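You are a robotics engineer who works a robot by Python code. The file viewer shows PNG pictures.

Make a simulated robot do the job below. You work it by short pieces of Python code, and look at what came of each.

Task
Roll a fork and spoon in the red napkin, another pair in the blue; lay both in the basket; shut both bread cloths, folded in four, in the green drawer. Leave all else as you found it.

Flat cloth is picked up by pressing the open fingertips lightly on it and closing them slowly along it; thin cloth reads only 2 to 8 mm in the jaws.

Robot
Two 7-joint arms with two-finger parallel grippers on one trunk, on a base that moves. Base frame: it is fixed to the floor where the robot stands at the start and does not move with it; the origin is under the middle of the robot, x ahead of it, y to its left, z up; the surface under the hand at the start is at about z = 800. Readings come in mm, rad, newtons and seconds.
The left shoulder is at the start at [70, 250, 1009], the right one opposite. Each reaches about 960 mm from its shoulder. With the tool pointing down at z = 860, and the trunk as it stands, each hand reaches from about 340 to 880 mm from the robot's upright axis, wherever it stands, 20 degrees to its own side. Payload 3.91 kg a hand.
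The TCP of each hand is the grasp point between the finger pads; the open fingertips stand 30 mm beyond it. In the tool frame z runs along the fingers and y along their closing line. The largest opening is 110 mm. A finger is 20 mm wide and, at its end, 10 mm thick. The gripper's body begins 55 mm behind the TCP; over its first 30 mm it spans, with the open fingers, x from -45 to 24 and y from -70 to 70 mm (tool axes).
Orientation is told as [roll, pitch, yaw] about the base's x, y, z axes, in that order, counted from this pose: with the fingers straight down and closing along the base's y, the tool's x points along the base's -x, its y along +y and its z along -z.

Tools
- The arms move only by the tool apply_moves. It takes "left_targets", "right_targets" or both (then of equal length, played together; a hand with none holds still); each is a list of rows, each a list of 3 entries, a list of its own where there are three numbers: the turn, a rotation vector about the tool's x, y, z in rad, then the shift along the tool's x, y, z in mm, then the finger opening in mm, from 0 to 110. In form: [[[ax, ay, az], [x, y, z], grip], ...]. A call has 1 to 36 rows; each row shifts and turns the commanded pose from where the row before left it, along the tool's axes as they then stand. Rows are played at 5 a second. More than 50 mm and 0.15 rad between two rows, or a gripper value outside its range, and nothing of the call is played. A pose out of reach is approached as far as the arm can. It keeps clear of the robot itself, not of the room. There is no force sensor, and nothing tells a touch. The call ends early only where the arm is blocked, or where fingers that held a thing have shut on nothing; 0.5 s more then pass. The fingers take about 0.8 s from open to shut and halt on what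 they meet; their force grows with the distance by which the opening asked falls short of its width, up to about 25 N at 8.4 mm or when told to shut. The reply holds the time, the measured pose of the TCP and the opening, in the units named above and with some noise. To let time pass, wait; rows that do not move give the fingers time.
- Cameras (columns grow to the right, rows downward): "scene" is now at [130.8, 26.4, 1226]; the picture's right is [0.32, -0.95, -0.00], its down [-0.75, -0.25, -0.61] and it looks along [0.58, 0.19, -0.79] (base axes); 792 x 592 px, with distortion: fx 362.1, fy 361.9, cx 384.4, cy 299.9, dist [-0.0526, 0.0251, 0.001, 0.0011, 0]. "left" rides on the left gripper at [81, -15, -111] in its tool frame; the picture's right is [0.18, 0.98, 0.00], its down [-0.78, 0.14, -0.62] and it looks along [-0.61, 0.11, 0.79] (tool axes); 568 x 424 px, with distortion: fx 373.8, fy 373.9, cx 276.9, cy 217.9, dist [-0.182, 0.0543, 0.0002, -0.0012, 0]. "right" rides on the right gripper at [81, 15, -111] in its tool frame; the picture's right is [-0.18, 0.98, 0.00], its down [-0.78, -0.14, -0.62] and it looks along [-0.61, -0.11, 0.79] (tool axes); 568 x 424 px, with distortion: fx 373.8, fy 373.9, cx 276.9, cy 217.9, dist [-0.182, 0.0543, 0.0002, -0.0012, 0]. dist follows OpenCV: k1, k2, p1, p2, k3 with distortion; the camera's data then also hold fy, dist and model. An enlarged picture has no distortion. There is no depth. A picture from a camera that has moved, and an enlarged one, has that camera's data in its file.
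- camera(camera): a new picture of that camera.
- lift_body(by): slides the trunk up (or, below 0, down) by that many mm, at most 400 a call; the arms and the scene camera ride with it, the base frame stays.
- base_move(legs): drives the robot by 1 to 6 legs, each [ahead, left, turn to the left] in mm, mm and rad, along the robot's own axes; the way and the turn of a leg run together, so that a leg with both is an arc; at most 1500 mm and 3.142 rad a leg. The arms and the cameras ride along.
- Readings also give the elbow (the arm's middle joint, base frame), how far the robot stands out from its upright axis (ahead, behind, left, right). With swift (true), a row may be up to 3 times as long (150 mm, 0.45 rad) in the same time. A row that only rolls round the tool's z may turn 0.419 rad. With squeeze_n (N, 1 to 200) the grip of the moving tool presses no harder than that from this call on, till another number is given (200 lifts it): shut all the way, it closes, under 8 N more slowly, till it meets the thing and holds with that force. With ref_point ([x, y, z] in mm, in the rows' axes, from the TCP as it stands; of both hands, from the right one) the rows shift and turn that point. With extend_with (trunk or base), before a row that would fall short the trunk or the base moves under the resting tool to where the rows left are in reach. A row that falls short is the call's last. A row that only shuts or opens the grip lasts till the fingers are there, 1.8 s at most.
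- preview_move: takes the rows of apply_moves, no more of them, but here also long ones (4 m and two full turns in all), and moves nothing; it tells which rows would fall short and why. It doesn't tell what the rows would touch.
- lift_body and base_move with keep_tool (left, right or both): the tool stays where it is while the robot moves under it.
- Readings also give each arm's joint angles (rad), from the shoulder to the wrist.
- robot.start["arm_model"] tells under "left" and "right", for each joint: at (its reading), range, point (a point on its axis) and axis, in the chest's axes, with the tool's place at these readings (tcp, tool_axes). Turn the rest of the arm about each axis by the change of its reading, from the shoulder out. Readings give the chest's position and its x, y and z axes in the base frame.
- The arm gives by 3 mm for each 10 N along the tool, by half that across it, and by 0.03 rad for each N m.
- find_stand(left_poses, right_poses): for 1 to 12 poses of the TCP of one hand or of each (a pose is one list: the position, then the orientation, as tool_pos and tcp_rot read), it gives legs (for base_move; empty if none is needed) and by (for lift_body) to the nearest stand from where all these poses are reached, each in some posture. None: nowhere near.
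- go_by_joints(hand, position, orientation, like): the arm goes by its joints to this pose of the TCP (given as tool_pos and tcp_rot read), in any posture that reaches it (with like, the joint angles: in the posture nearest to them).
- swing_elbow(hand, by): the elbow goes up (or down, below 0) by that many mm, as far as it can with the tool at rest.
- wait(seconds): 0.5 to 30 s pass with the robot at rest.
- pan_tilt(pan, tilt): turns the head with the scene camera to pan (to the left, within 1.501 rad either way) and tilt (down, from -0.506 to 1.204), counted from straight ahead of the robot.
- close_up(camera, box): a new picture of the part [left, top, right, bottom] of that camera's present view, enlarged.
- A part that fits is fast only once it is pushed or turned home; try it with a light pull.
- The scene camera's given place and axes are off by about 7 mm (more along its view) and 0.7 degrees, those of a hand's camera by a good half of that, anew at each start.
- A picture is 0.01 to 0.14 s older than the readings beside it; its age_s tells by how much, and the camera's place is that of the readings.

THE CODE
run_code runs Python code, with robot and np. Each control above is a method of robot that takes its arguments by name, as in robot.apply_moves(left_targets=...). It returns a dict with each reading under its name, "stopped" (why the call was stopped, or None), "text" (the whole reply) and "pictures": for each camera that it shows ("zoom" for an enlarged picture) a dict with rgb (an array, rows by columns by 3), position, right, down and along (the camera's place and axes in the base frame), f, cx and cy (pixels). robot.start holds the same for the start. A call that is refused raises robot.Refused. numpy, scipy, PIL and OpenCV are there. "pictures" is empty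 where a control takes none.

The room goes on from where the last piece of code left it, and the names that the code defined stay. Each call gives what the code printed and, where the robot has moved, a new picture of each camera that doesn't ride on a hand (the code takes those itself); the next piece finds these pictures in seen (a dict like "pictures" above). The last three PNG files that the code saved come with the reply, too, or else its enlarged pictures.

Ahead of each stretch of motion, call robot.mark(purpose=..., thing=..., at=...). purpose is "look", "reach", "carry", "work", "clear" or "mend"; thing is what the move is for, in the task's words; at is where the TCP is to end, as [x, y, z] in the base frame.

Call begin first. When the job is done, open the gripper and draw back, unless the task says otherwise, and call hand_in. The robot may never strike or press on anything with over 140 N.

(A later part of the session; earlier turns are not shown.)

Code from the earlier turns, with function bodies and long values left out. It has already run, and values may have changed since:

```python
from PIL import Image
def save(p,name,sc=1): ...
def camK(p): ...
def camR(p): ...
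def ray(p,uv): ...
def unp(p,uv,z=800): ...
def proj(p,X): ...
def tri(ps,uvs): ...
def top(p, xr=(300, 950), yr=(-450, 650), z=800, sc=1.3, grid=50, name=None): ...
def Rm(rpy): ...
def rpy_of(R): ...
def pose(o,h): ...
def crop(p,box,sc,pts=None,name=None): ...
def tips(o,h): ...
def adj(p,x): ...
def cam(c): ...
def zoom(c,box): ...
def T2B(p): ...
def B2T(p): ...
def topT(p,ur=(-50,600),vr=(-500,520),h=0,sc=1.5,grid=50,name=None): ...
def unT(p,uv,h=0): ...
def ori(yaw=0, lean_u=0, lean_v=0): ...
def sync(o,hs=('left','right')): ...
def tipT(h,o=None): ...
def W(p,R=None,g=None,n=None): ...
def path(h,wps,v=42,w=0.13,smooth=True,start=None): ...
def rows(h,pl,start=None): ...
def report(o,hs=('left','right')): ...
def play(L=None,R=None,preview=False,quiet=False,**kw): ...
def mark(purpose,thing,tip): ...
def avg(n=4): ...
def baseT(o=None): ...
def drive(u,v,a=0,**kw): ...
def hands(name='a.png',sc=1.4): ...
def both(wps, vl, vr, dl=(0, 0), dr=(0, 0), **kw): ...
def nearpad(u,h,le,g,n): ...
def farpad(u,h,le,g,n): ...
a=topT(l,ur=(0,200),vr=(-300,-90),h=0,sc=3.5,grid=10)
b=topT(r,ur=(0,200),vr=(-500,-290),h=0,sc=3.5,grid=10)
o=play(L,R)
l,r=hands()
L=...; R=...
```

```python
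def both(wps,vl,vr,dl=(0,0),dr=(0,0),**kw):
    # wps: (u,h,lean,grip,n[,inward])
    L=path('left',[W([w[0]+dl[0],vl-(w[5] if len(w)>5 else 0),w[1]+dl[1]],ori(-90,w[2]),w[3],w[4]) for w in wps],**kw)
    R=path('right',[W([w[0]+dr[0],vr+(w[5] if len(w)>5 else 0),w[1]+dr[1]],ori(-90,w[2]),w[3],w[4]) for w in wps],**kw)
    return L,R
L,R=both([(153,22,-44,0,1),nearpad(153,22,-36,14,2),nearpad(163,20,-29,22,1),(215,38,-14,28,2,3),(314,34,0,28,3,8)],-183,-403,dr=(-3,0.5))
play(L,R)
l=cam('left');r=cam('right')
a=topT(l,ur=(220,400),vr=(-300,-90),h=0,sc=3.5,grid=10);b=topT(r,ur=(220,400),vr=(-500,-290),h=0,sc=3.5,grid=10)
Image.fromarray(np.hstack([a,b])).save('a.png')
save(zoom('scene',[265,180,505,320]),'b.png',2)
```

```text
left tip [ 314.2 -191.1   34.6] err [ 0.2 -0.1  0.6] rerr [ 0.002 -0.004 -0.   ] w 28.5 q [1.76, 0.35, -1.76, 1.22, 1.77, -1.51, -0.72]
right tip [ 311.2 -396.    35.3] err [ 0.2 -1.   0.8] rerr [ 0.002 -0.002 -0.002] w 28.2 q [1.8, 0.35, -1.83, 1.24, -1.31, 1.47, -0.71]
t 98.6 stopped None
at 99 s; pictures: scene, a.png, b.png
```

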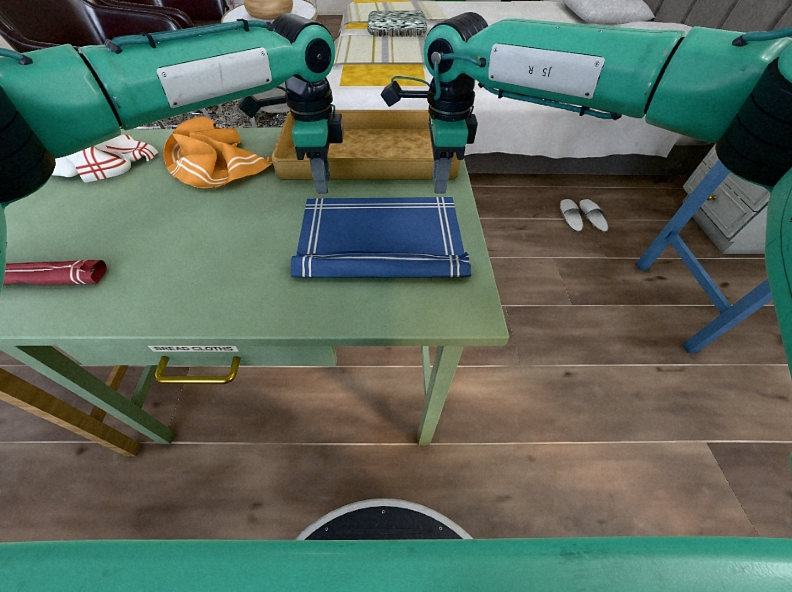

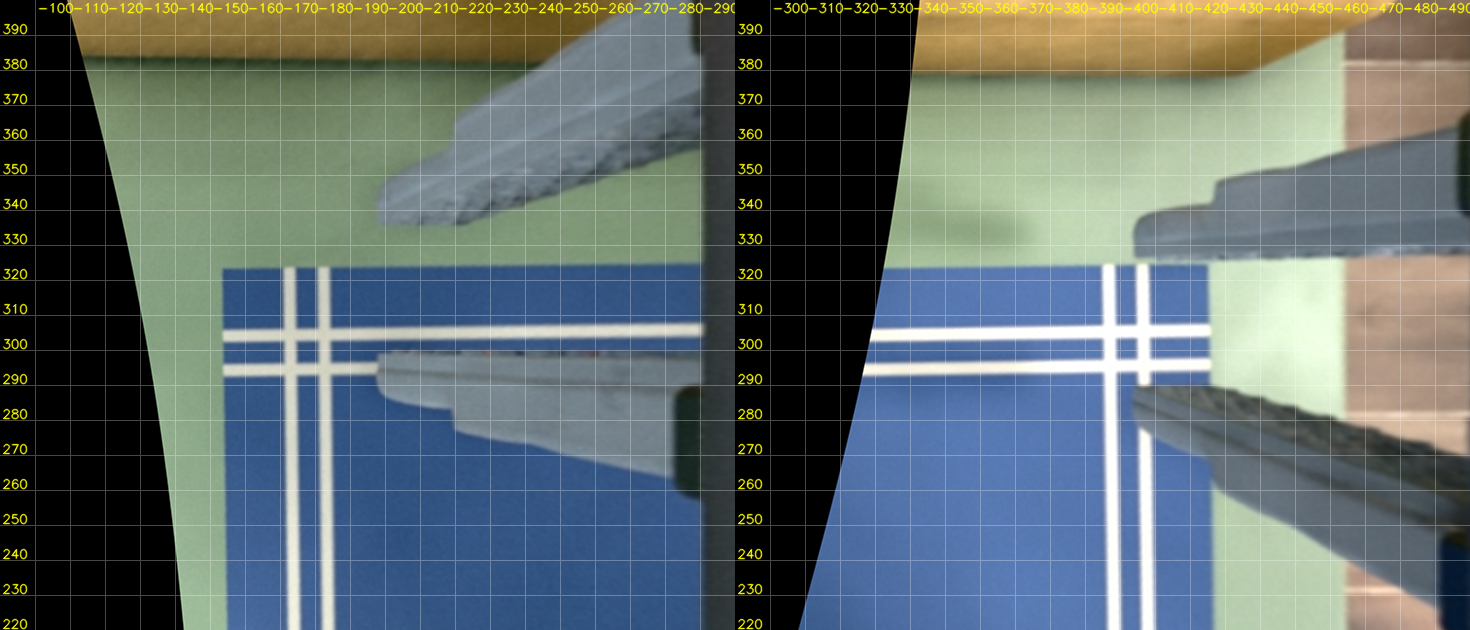

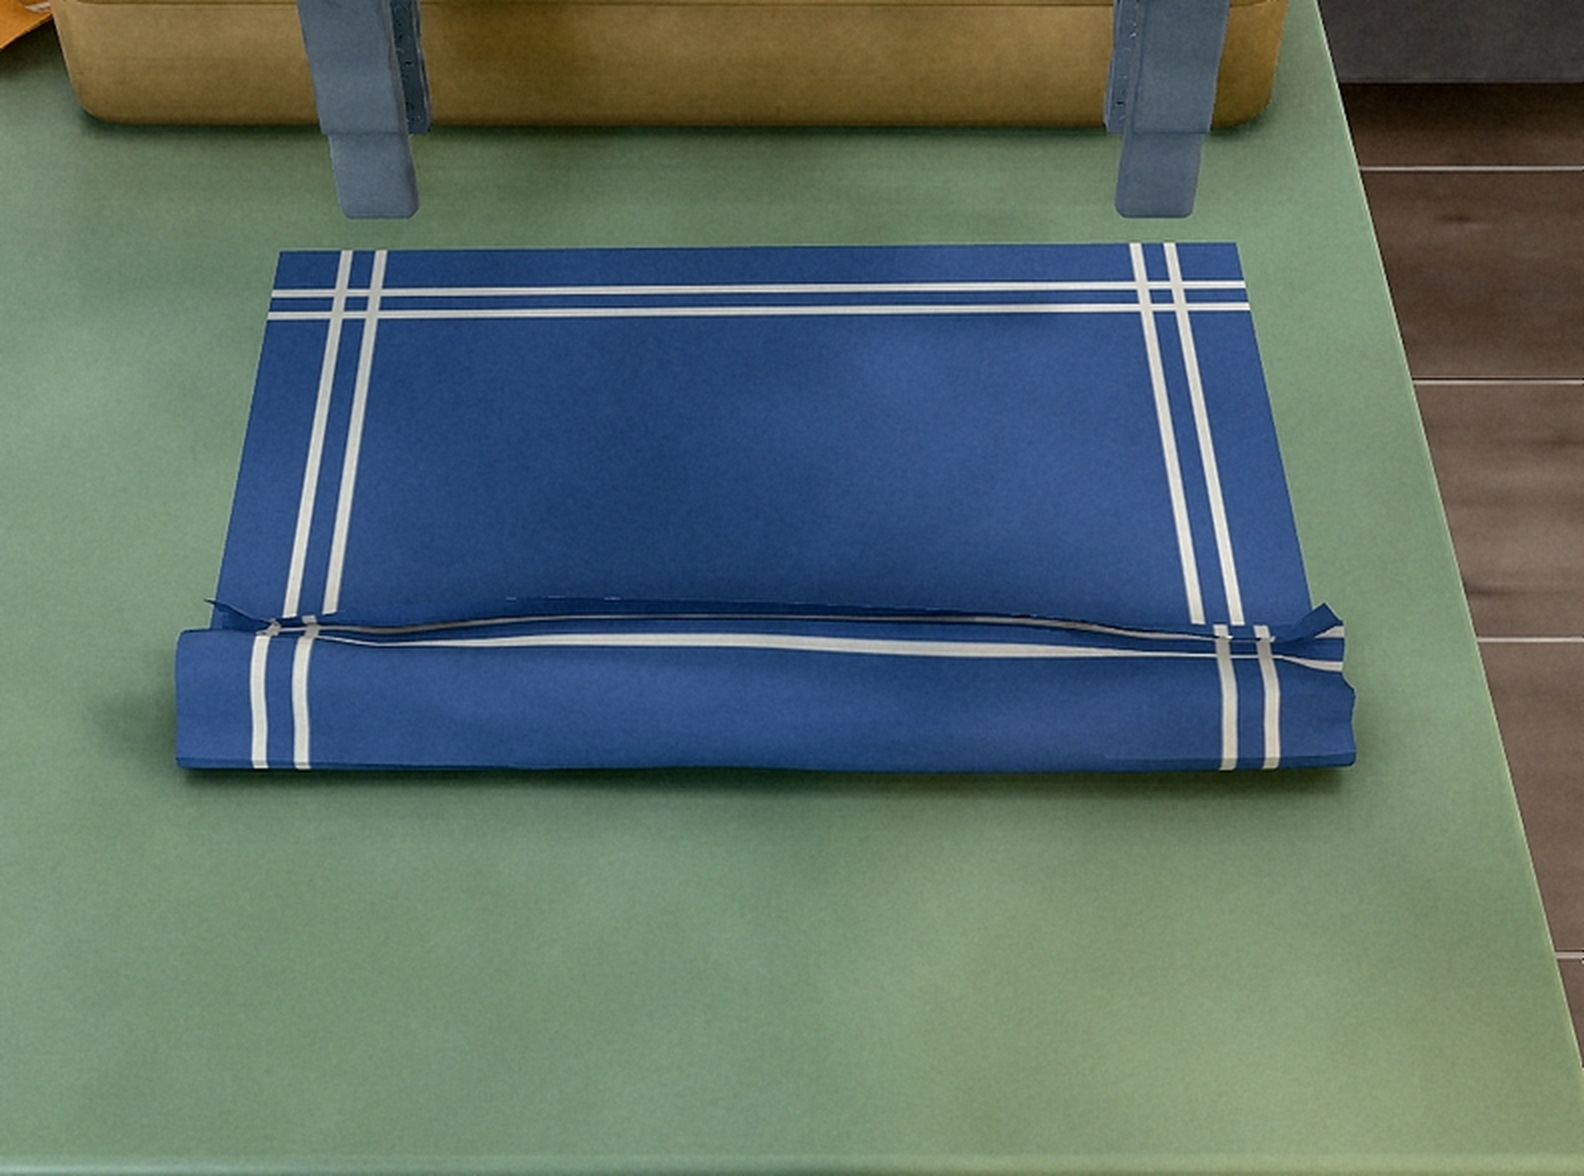

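```python
L=path('left',[W([312,-191,10],ori(-90),26,2),W([312,-191,2],None,26,1),W([312,-191,-2],None,26,1)])
R=path('right',[W([312.5,-395,10],ori(-90),26,2),W([312.5,-395,3],None,26,1),W([312.5,-395,-2],None,26,1)])
play(L,R)
hands('b.png')
mark('work','blue napkin',[30,-191,18])
L=path('left',[W([311.5,-191,-2],None,21,1),W([303,-191,-2],None,5,4),W([300.5,-191,-1.6],None,0,1),W(None,None,0,1)])
R=path('right',[W([312,-395,-2],None,21,1),W([303.5,-395,-2],None,5,4),W([301,-395,-1.6],None,0,1),W(None,None,0,1)])
o=play(L,R)
hands('a.png')
```

```text
left tip [ 3.121e+02 -1.914e+02  2.000e-01] err [ 0.1 -0.4  2.2] rerr [ 0.002 -0.002 -0.   ] w 25.3 q [1.72, 0.35, -1.79, 1.24, 1.75, -1.46, -0.71]
right tip [ 3.125e+02 -3.954e+02  2.000e-01] err [ 0.  -0.4  2.2] rerr [ 0.002 -0.002 -0.002] w 25.3 q [1.76, 0.34, -1.87, 1.24, -1.33, 1.41, -0.71]
t 99.6 stopped None
left tip [ 3.009e+02 -1.917e+02  2.000e-01] err [ 0.4 -0.7  1.8] rerr [ 0.003 -0.002 -0.   ] w 1.9 q [1.72, 0.37, -1.78, 1.29, 1.74, -1.46, -0.68]
right tip [ 3.013e+02 -3.953e+02  3.000e-01] err [ 0.3 -0.3  1.9] rerr [ 0.005 -0.001 -0.   ] w 1.9 q [1.77, 0.36, -1.86, 1.29, -1.33, 1.4, -0.68]
t 101.8 stopped None
at 102 s; pictures: scene, b.png, a.png
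```

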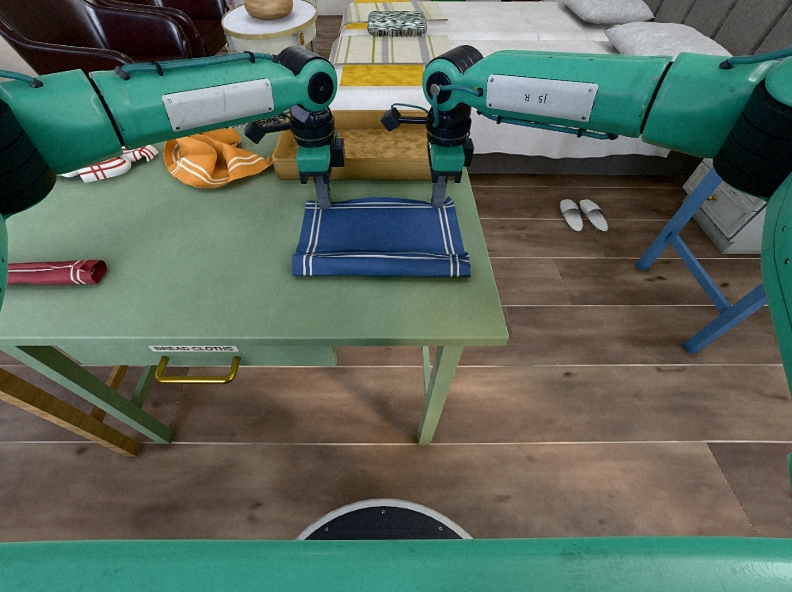

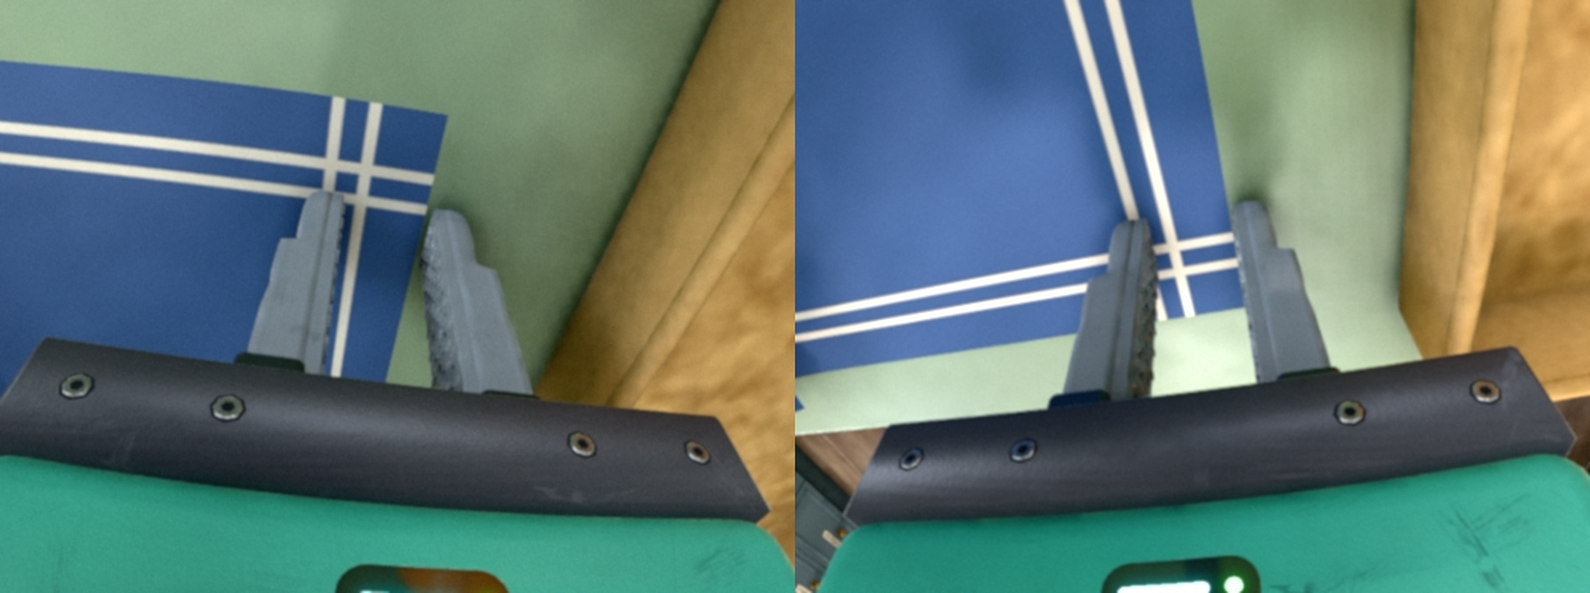

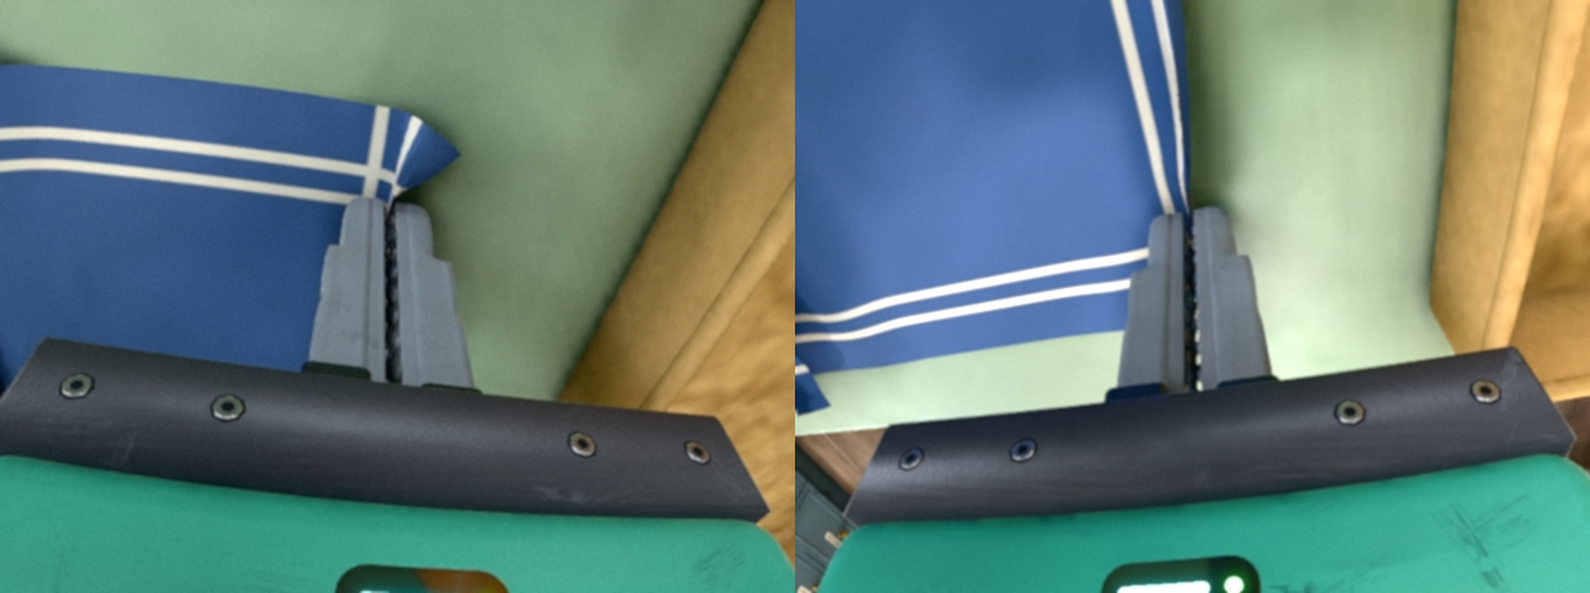

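```python
wp=[(294,39,-8,0,2),(267,90,-12,0,2),(214,133,-8,0,2),(155,148,0,0,2),(97,137,9,0,2),(53,103,18,0,2),(29,57,25,0,2),(25,18,28,0,2)]
L,R=both(wp,-191,-395,dr=(-1,0))
play(L,R)
l,r=hands()
save(zoom('scene',[240,220,520,380]),'b.png',2)
```

```text
left tip [  25.  -191.5   17.8] err [-0.  -0.5 -0.2] rerr [ 0.002 -0.002 -0.   ] w 1.9 q [1.92, 0.56, -1.88, 2.49, 1.18, -1.44, 0.4]
right tip [  23.  -395.6   18.1] err [-1.  -0.6  0.1] rerr [ 0.004  0.002 -0.   ] w 1.9 q [2.0, 0.53, -1.95, 2.49, -1.94, 1.37, 0.44]
t 105.8 stopped None
at 106 s; pictures: scene, a.png, b.png
```

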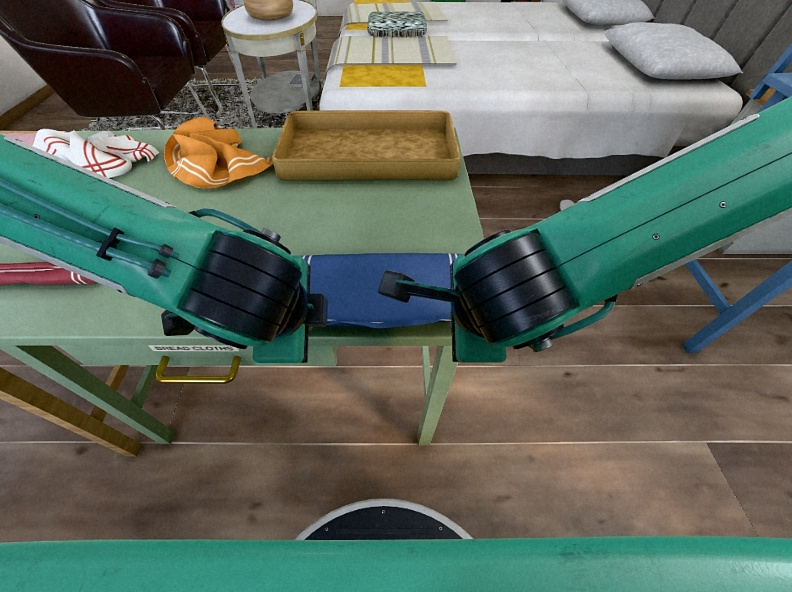

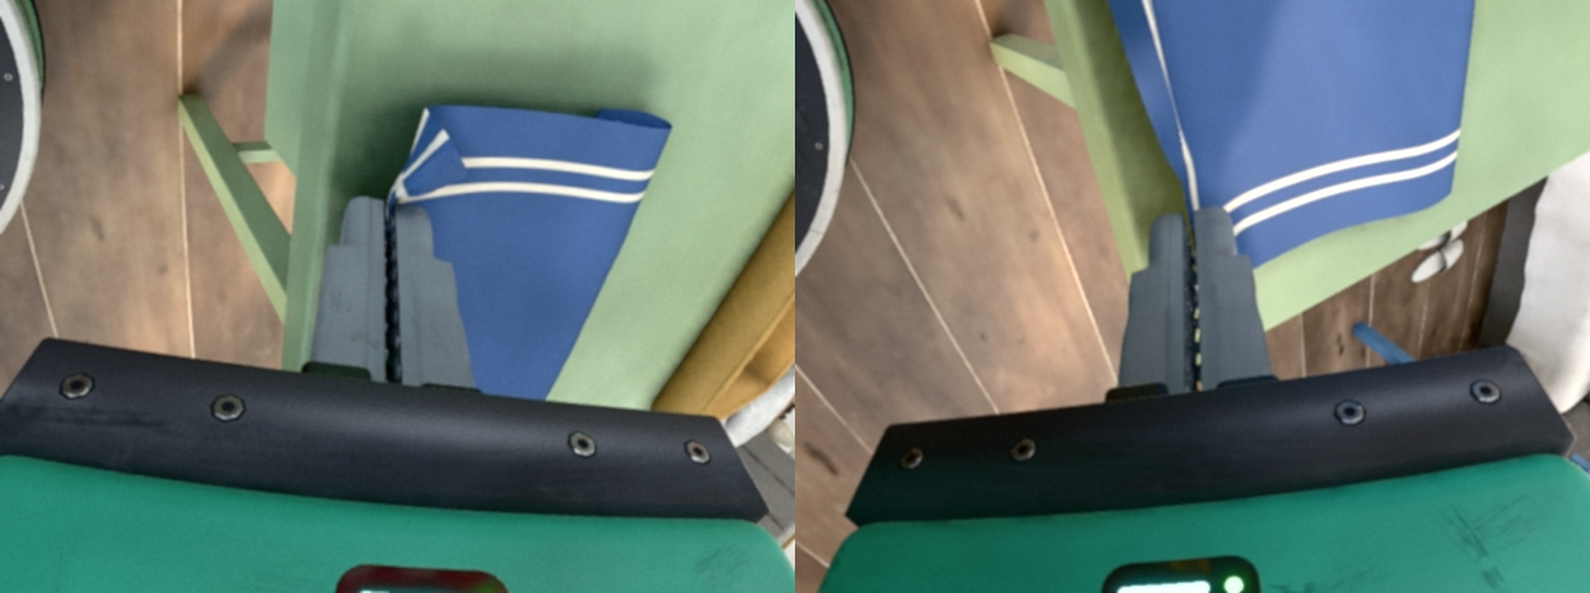

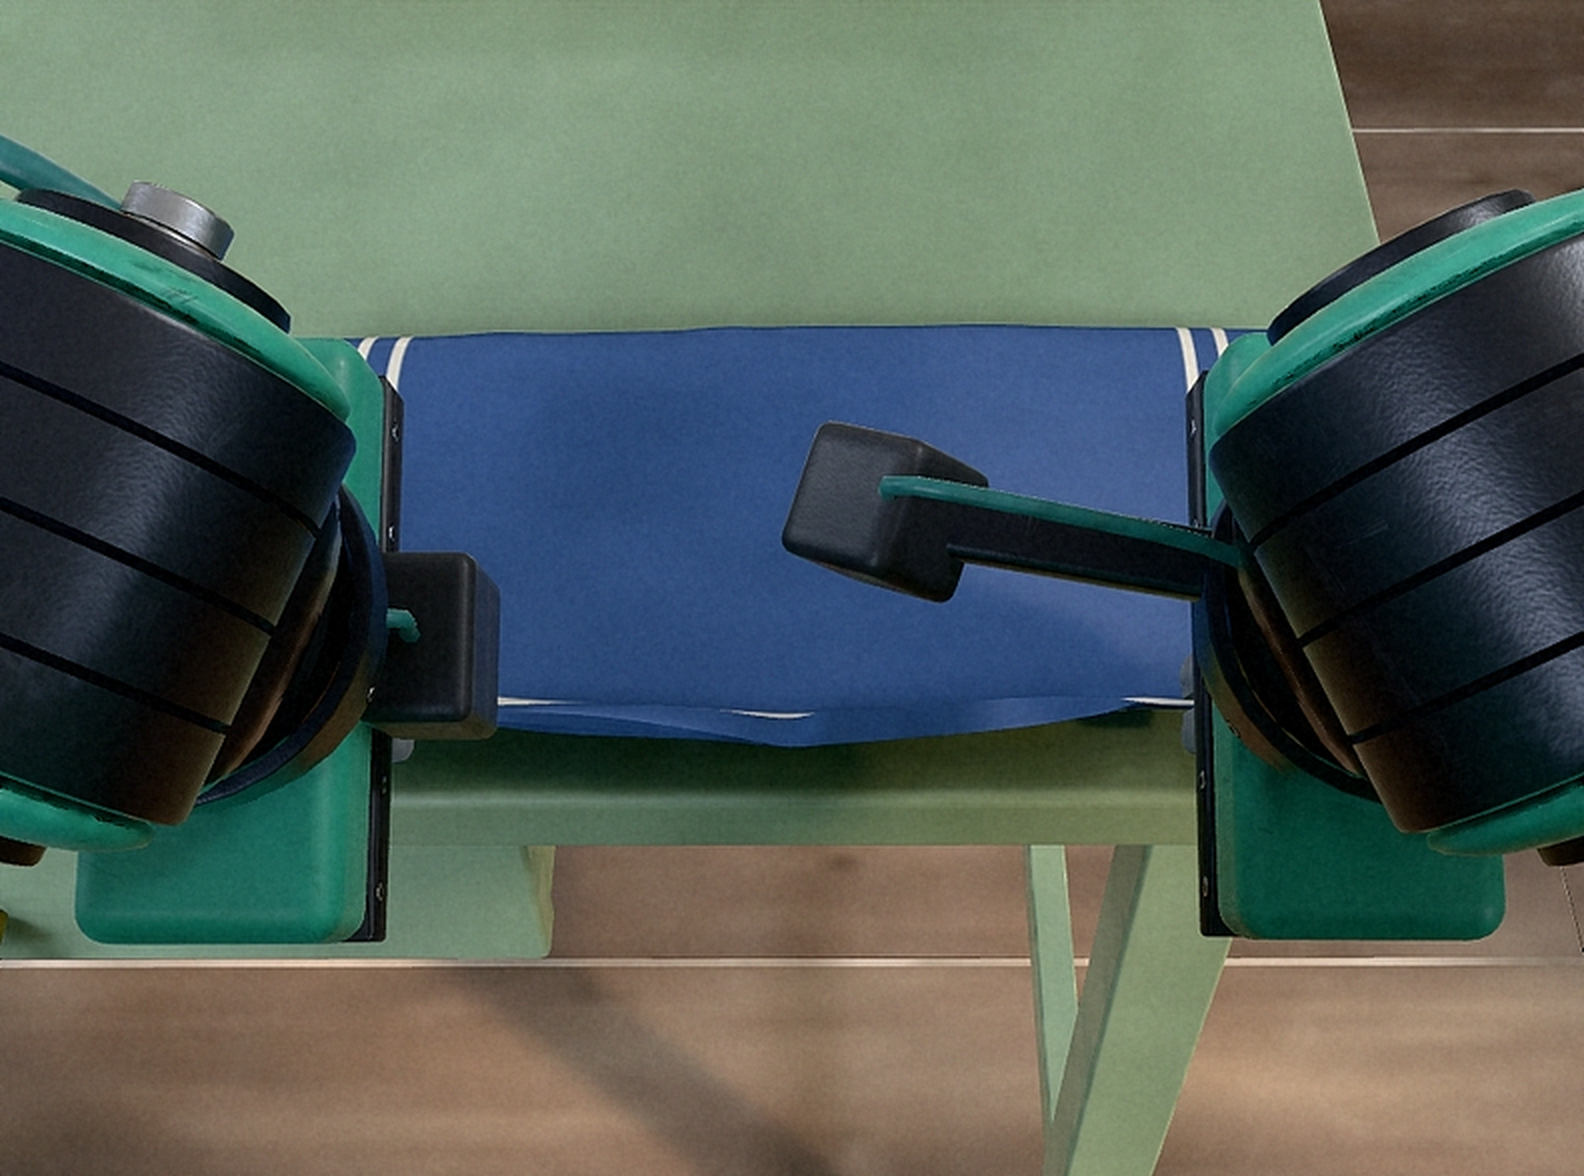

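```python
mark('clear','blue napkin',[15,-191,40])
L,R=both([(24,12,28,0,1),(21,12,28,18,2),(12,34,22,24,2)],-191,-395,dr=(-1,0))
play(L,R,quiet=True)
mark('reach','blue napkin with fork and spoon',[136,-282,3])
L=path('left',[W([70,-230,56],ori(-90,10),40,3),W([136,-282,48],ori(-90),56,3)])
R=path('right',[W([60,-445,56],ori(-90,10),30,2),W([150,-490,56],ori(-90),34,4)])
play(L,R)
l=cam('left');s=cam('scene')
a=topT(l,ur=(0,220),vr=(-410,-160),h=15,sc=3.2,grid=10);b=topT(s,ur=(-20,200),vr=(-450,-130),h=10,sc=3.2,grid=10)
Image.fromarray(np.hstack([a,b])).save('a.png')
```

```text
left tip [ 136.2 -283.1   48. ] err [ 0.2 -1.1  0. ] rerr [0.004 0.    0.002] w 55.7 q [1.84, 0.35, -1.74, 1.77, 1.81, -1.45, -0.19]
right tip [ 150.  -491.3   55.8] err [-0.  -1.3 -0.2] rerr [ 0.002 -0.004  0.002] w 32.6 q [1.99, 0.76, -1.91, 1.91, -1.31, 1.43, -0.49]
t 109.6 stopped None
at 110 s; pictures: scene, a.png
```

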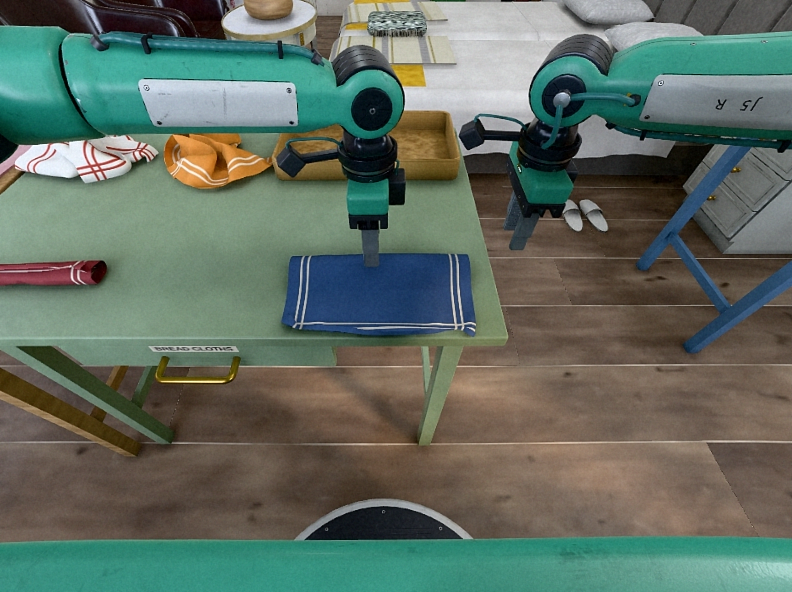

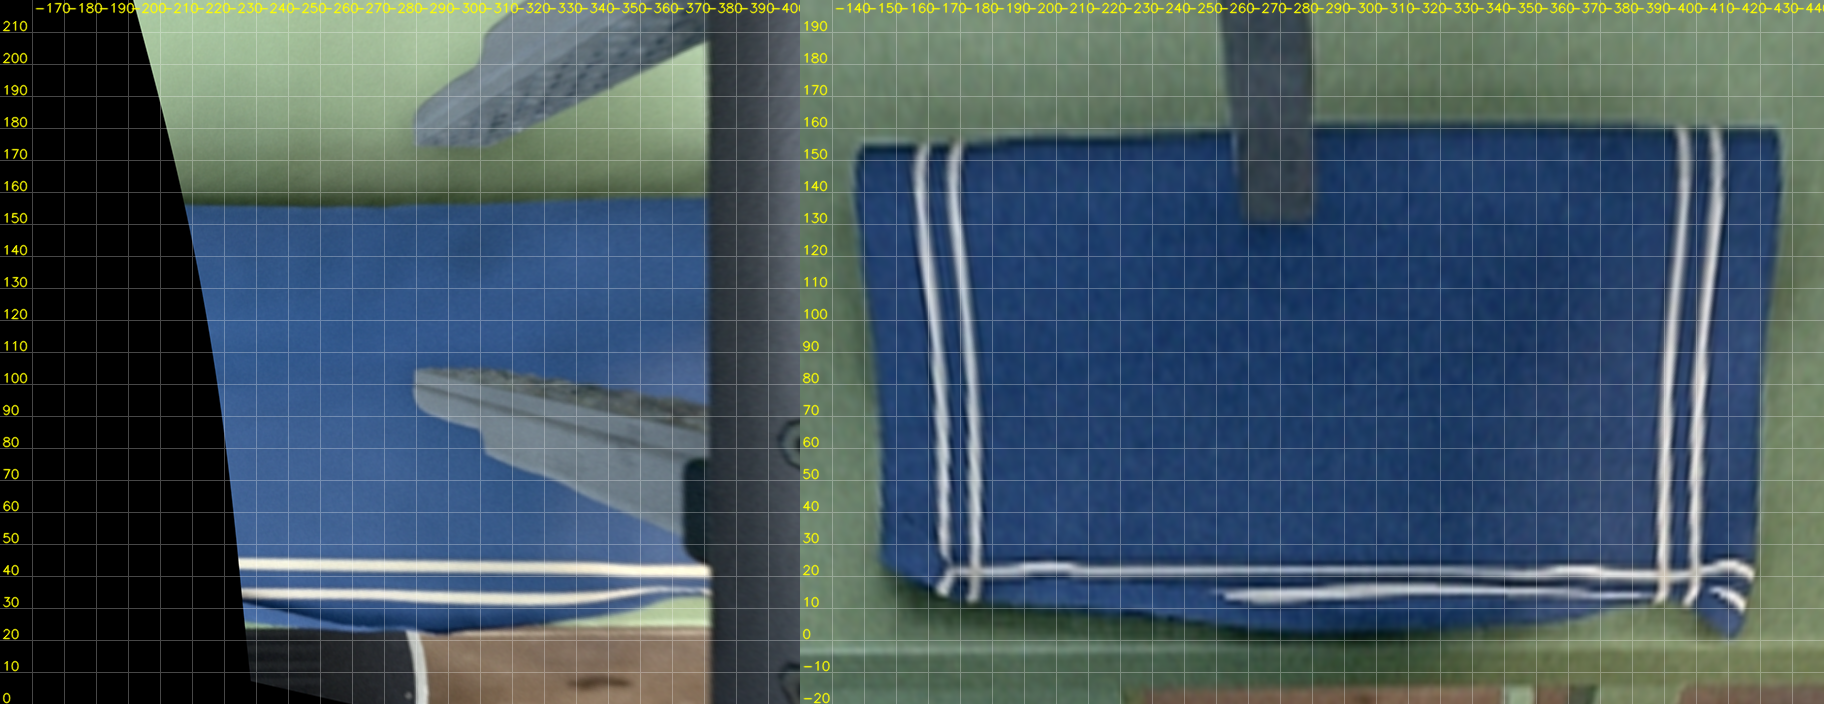

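```python
play(path('left',[W([136,-281,20],None,56,2),W([136,-281,2.2],None,54,3)]))
o=play(path('left',[W([137.5,-281,2.2],None,32,3),W(None,None,0,1)]),squeeze_n=14)
l1=cam('left')
assert 14<o['left_width']<26
mark('work','blue napkin with fork and spoon',[255,-281,108])
play(path('left',[W([149,-281,40],None,0,2),W([198,-281,88],None,0,2),W([255,-281,108],None,0,3)]))
l=cam('left');save(np.hstack([l1['rgb'],l['rgb']]),'a.png',1.4)
save(zoom('scene',[270,130,510,290]),'b.png',2)
```

```text
left tip [ 135.6 -281.7    1.8] err [-0.4 -0.7 -0.4] rerr [0.004 0.    0.002] w 55.7 q [1.78, 0.35, -1.78, 1.78, 1.73, -1.4, -0.18]
t 110.9 stopped None
left tip [ 137.6 -282.4    2.4] err [ 0.1 -1.4  0.2] rerr [ 0.002  0.002 -0.   ] w 18.2 q [1.78, 0.35, -1.77, 1.77, 1.73, -1.41, -0.18]
t 113.7 stopped None
left tip [ 254.9 -282.4  108.5] err [-0.1 -1.4  0.5] rerr [0.005 0.003 0.002] w 18.2 q [1.86, 0.24, -1.69, 1.31, 1.85, -1.6, -0.52]
t 115.8 stopped None
at 116 s; pictures: scene, a.png, b.png
```

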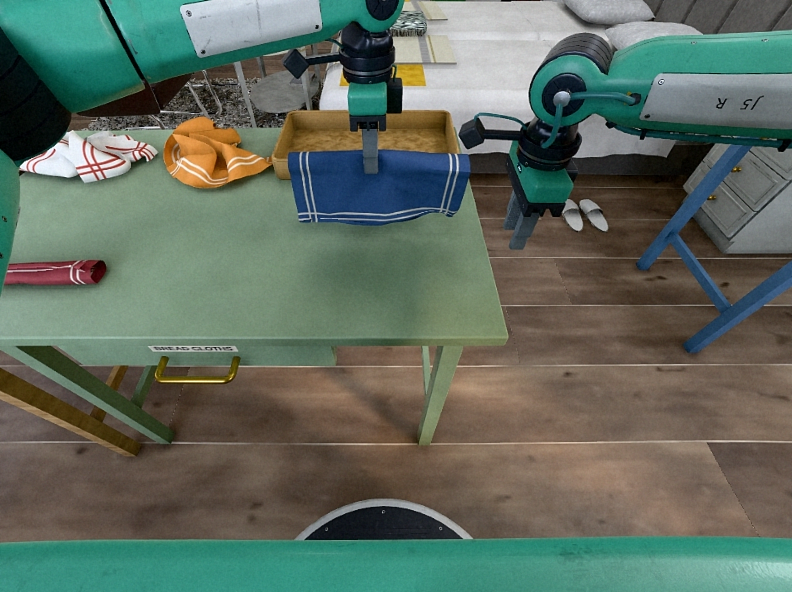

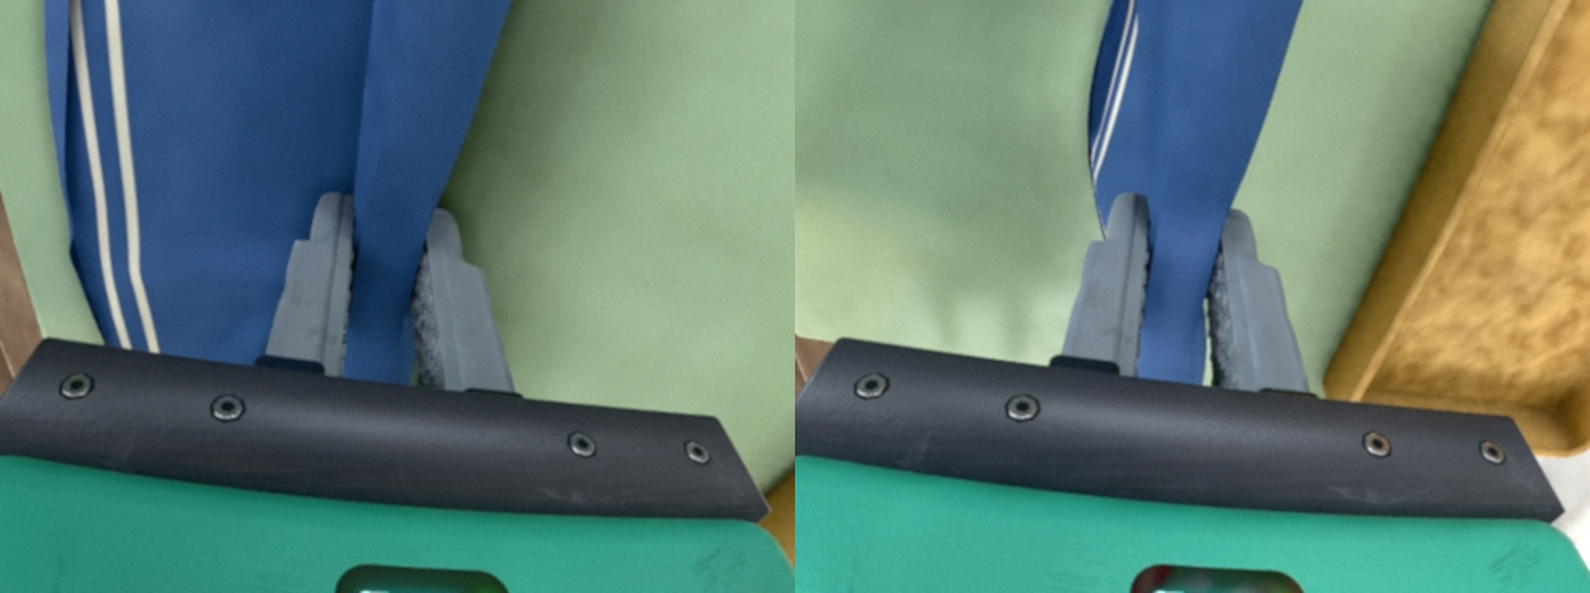

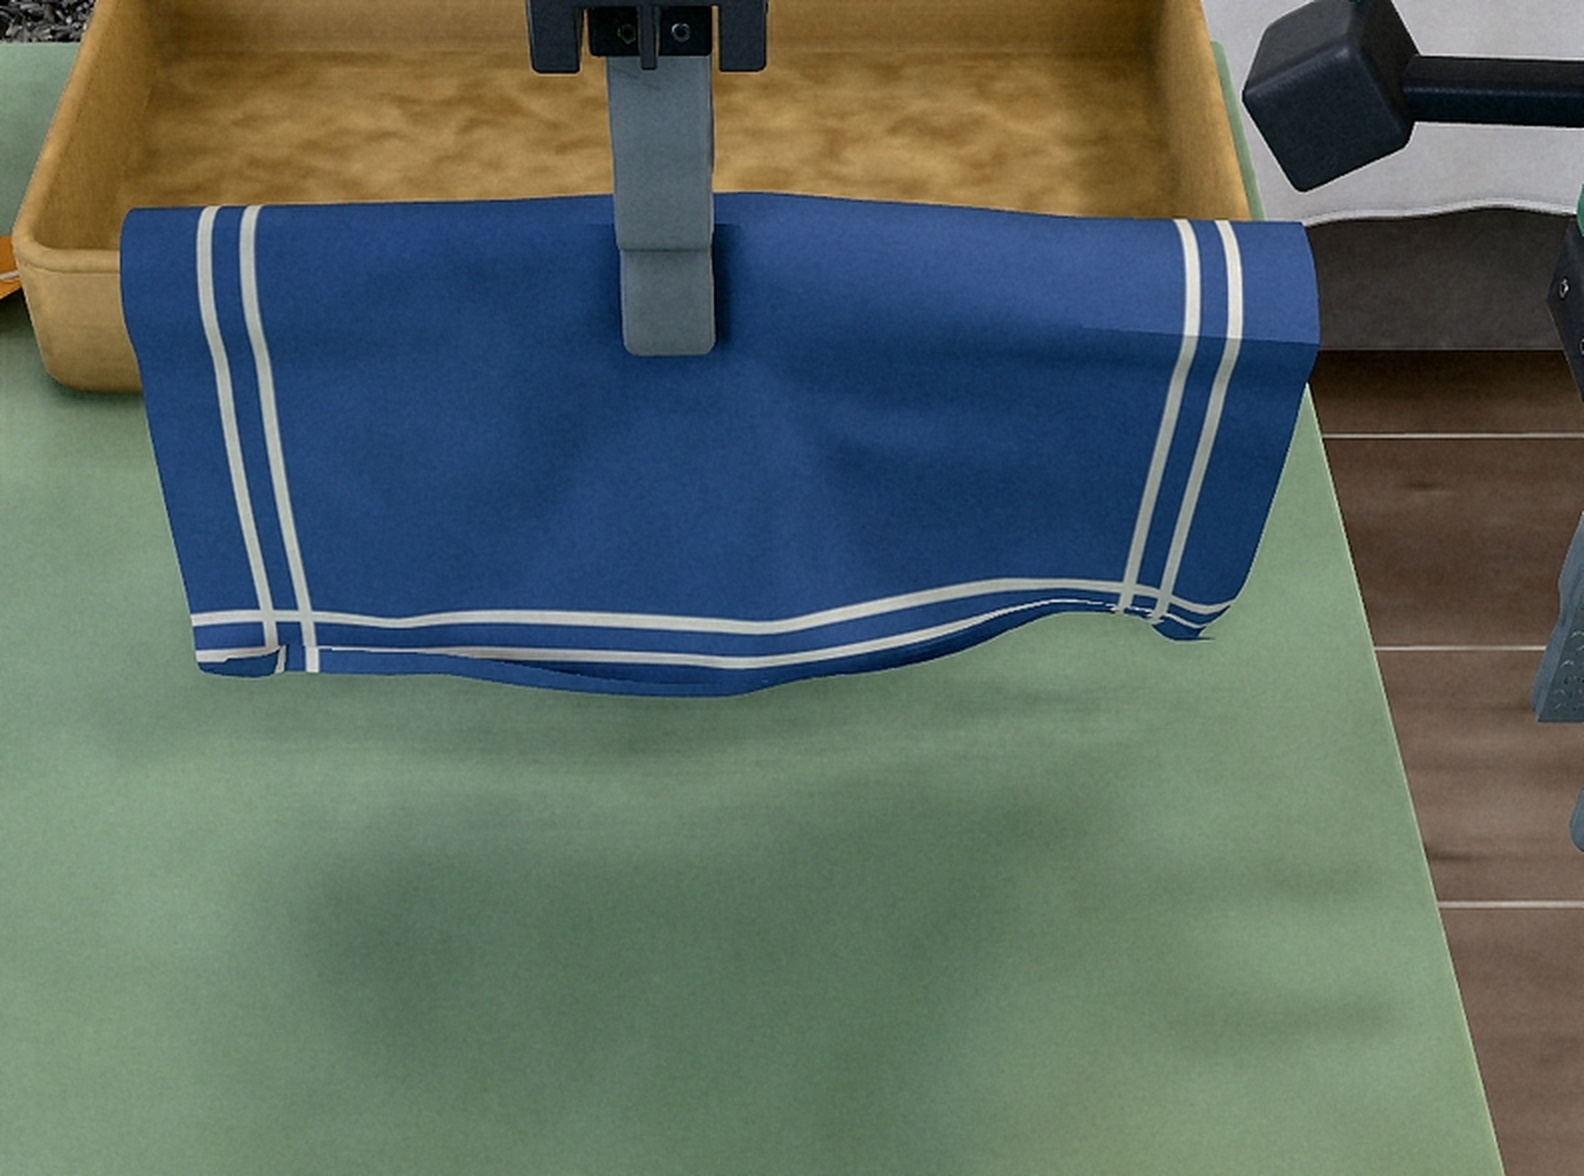

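```python
mark('work','blue napkin with fork and spoon',[122,-281,4])
play(path('left',[W([243,-281,86],None,0,2),W([203,-281,60],None,0,2),W([156,-281,26],None,0,3),W([130,-281,8],None,0,2),W([122,-281,3.5],None,0,2)]))
l,r=hands()
save(zoom('scene',[260,200,500,340]),'b.png',2)
```

```text
left tip [ 122.1 -282.4    2.8] err [ 0.1 -1.4 -0.7] rerr [ 0.002  0.002 -0.   ] w 18.2 q [1.79, 0.35, -1.78, 1.82, 1.74, -1.4, -0.14]
t 118.6 stopped None
at 119 s; pictures: scene, a.png, b.png
```

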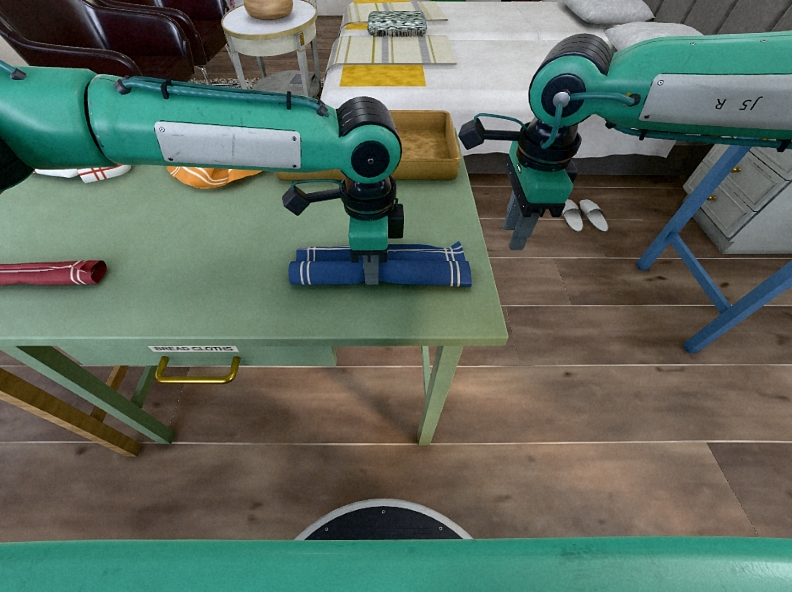

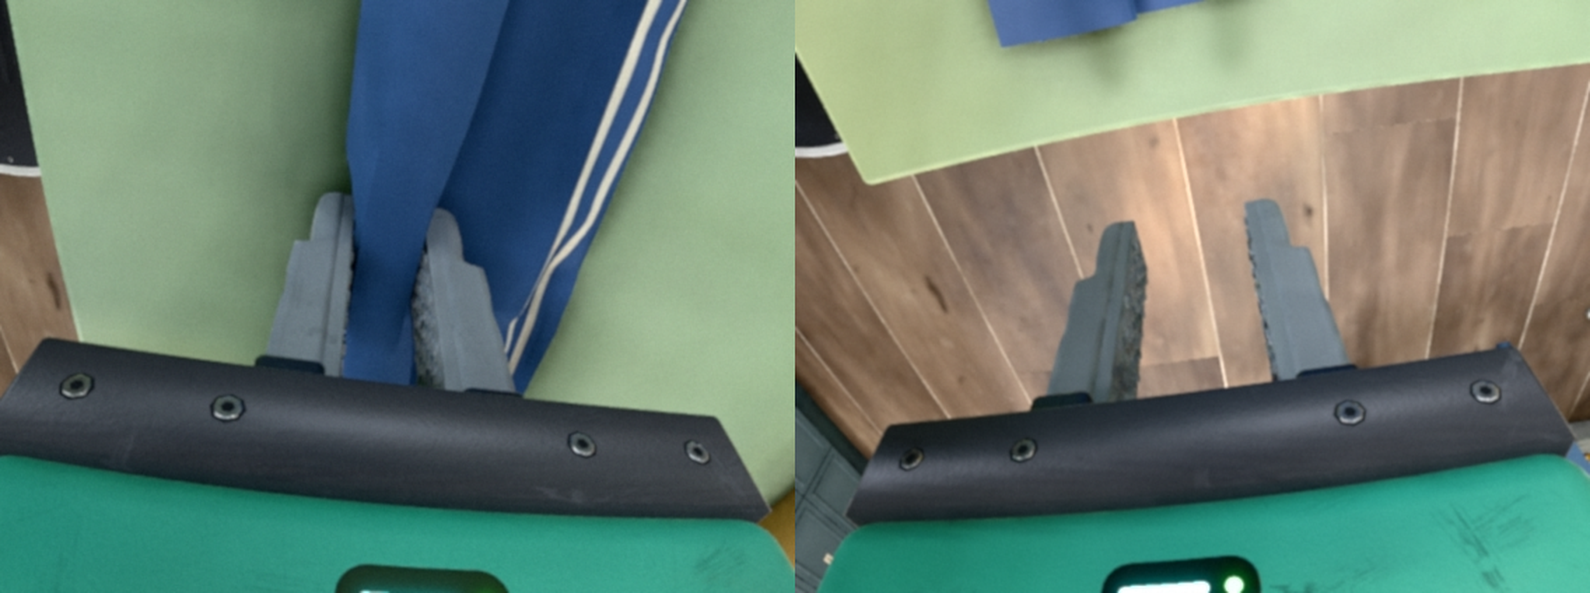

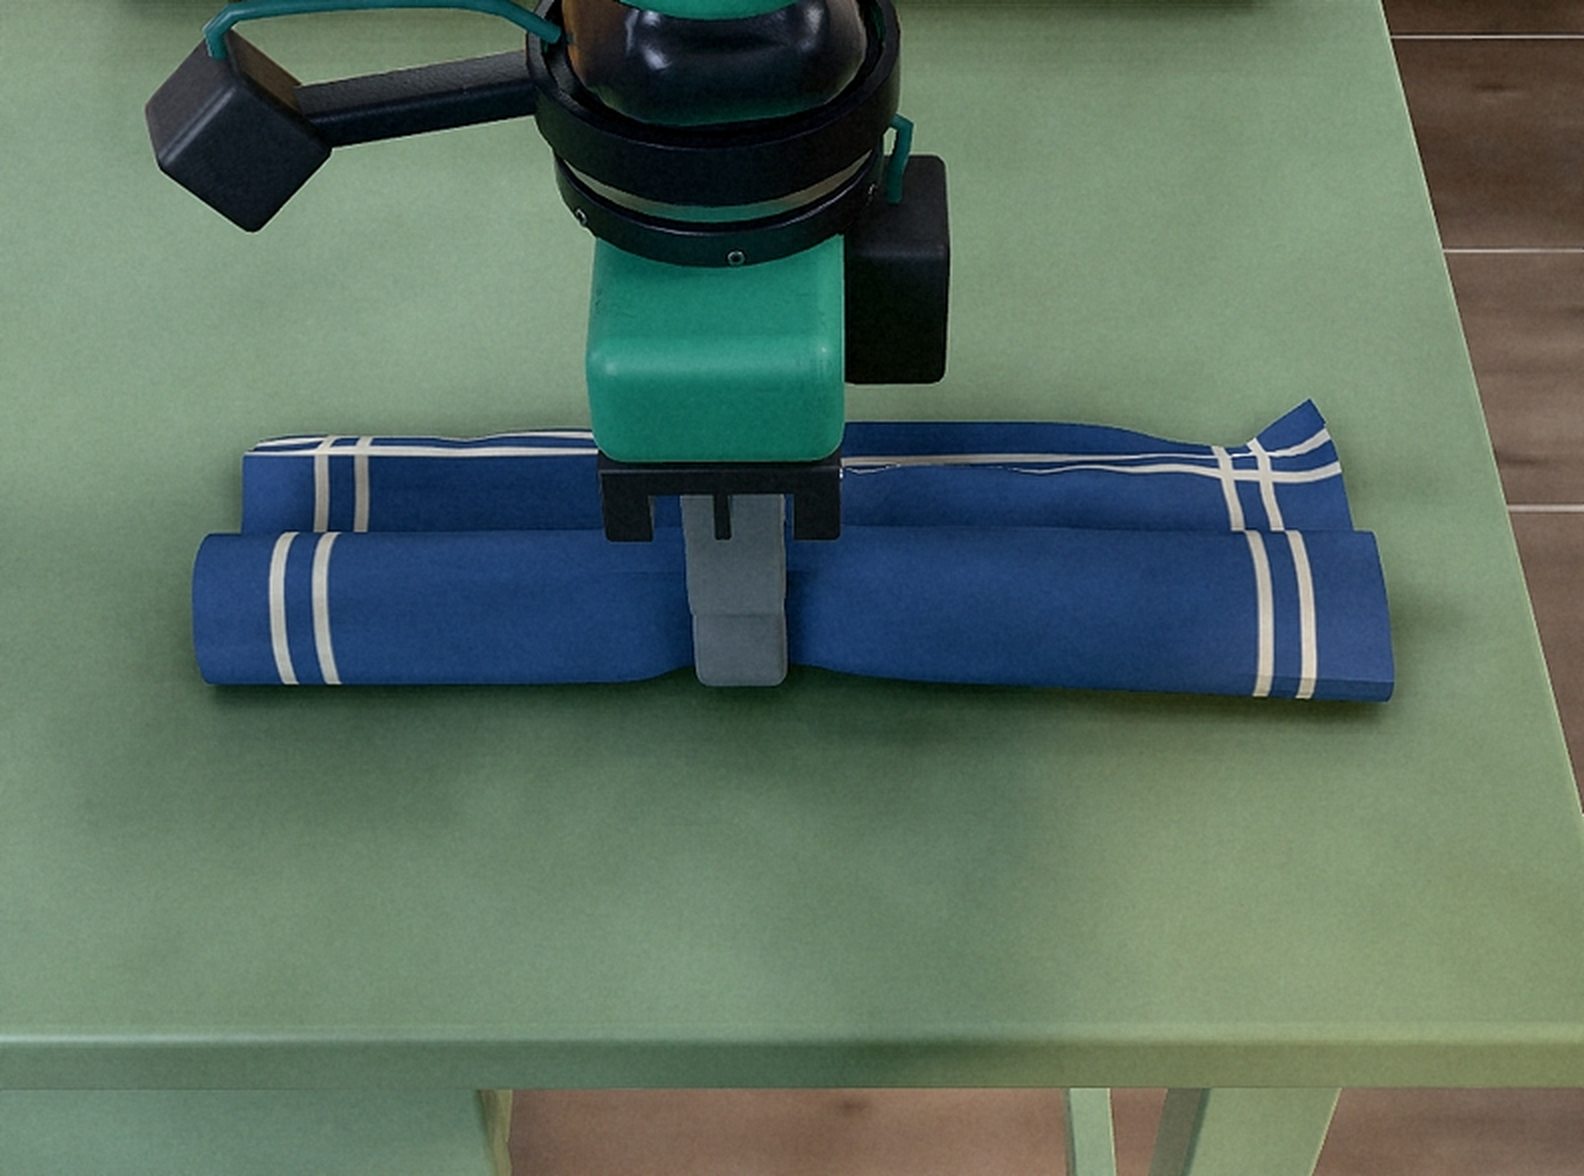

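```python
play(path('left',[W(None,None,38,2)]),squeeze_n=200,quiet=True)
mark('reach','blue napkin',[180,-191,0])
L=path('left',[W([123,-281,44],None,40,2),W([180,-191,40],None,34,3)])
R=path('right',[W(None,None,None,2),W([180,-395,40],None,34,3)])
play(L,R)
l=cam('left');r=cam('right')
a=topT(l,ur=(80,260),vr=(-300,-90),h=4,sc=3.5,grid=10);b=topT(r,ur=(80,260),vr=(-500,-290),h=4,sc=3.5,grid=10)
Image.fromarray(np.hstack([a,b])).save('a.png')
save(zoom('scene',[270,200,490,320]),'b.png',2)
```

```text
left tip [ 179.6 -191.6   39.9] err [-0.4 -0.6 -0.1] rerr [ 0.002 -0.002  0.002] w 33.9 q [1.82, 0.54, -1.76, 1.75, 1.77, -1.47, -0.39]
right tip [ 179.5 -395.7   40.3] err [-0.5 -0.7  0.3] rerr [ 0.002 -0.004  0.002] w 32.6 q [1.92, 0.51, -1.89, 1.75, -1.3, 1.38, -0.4]
t 121.1 stopped None
at 121 s; pictures: scene, a.png, b.png
```

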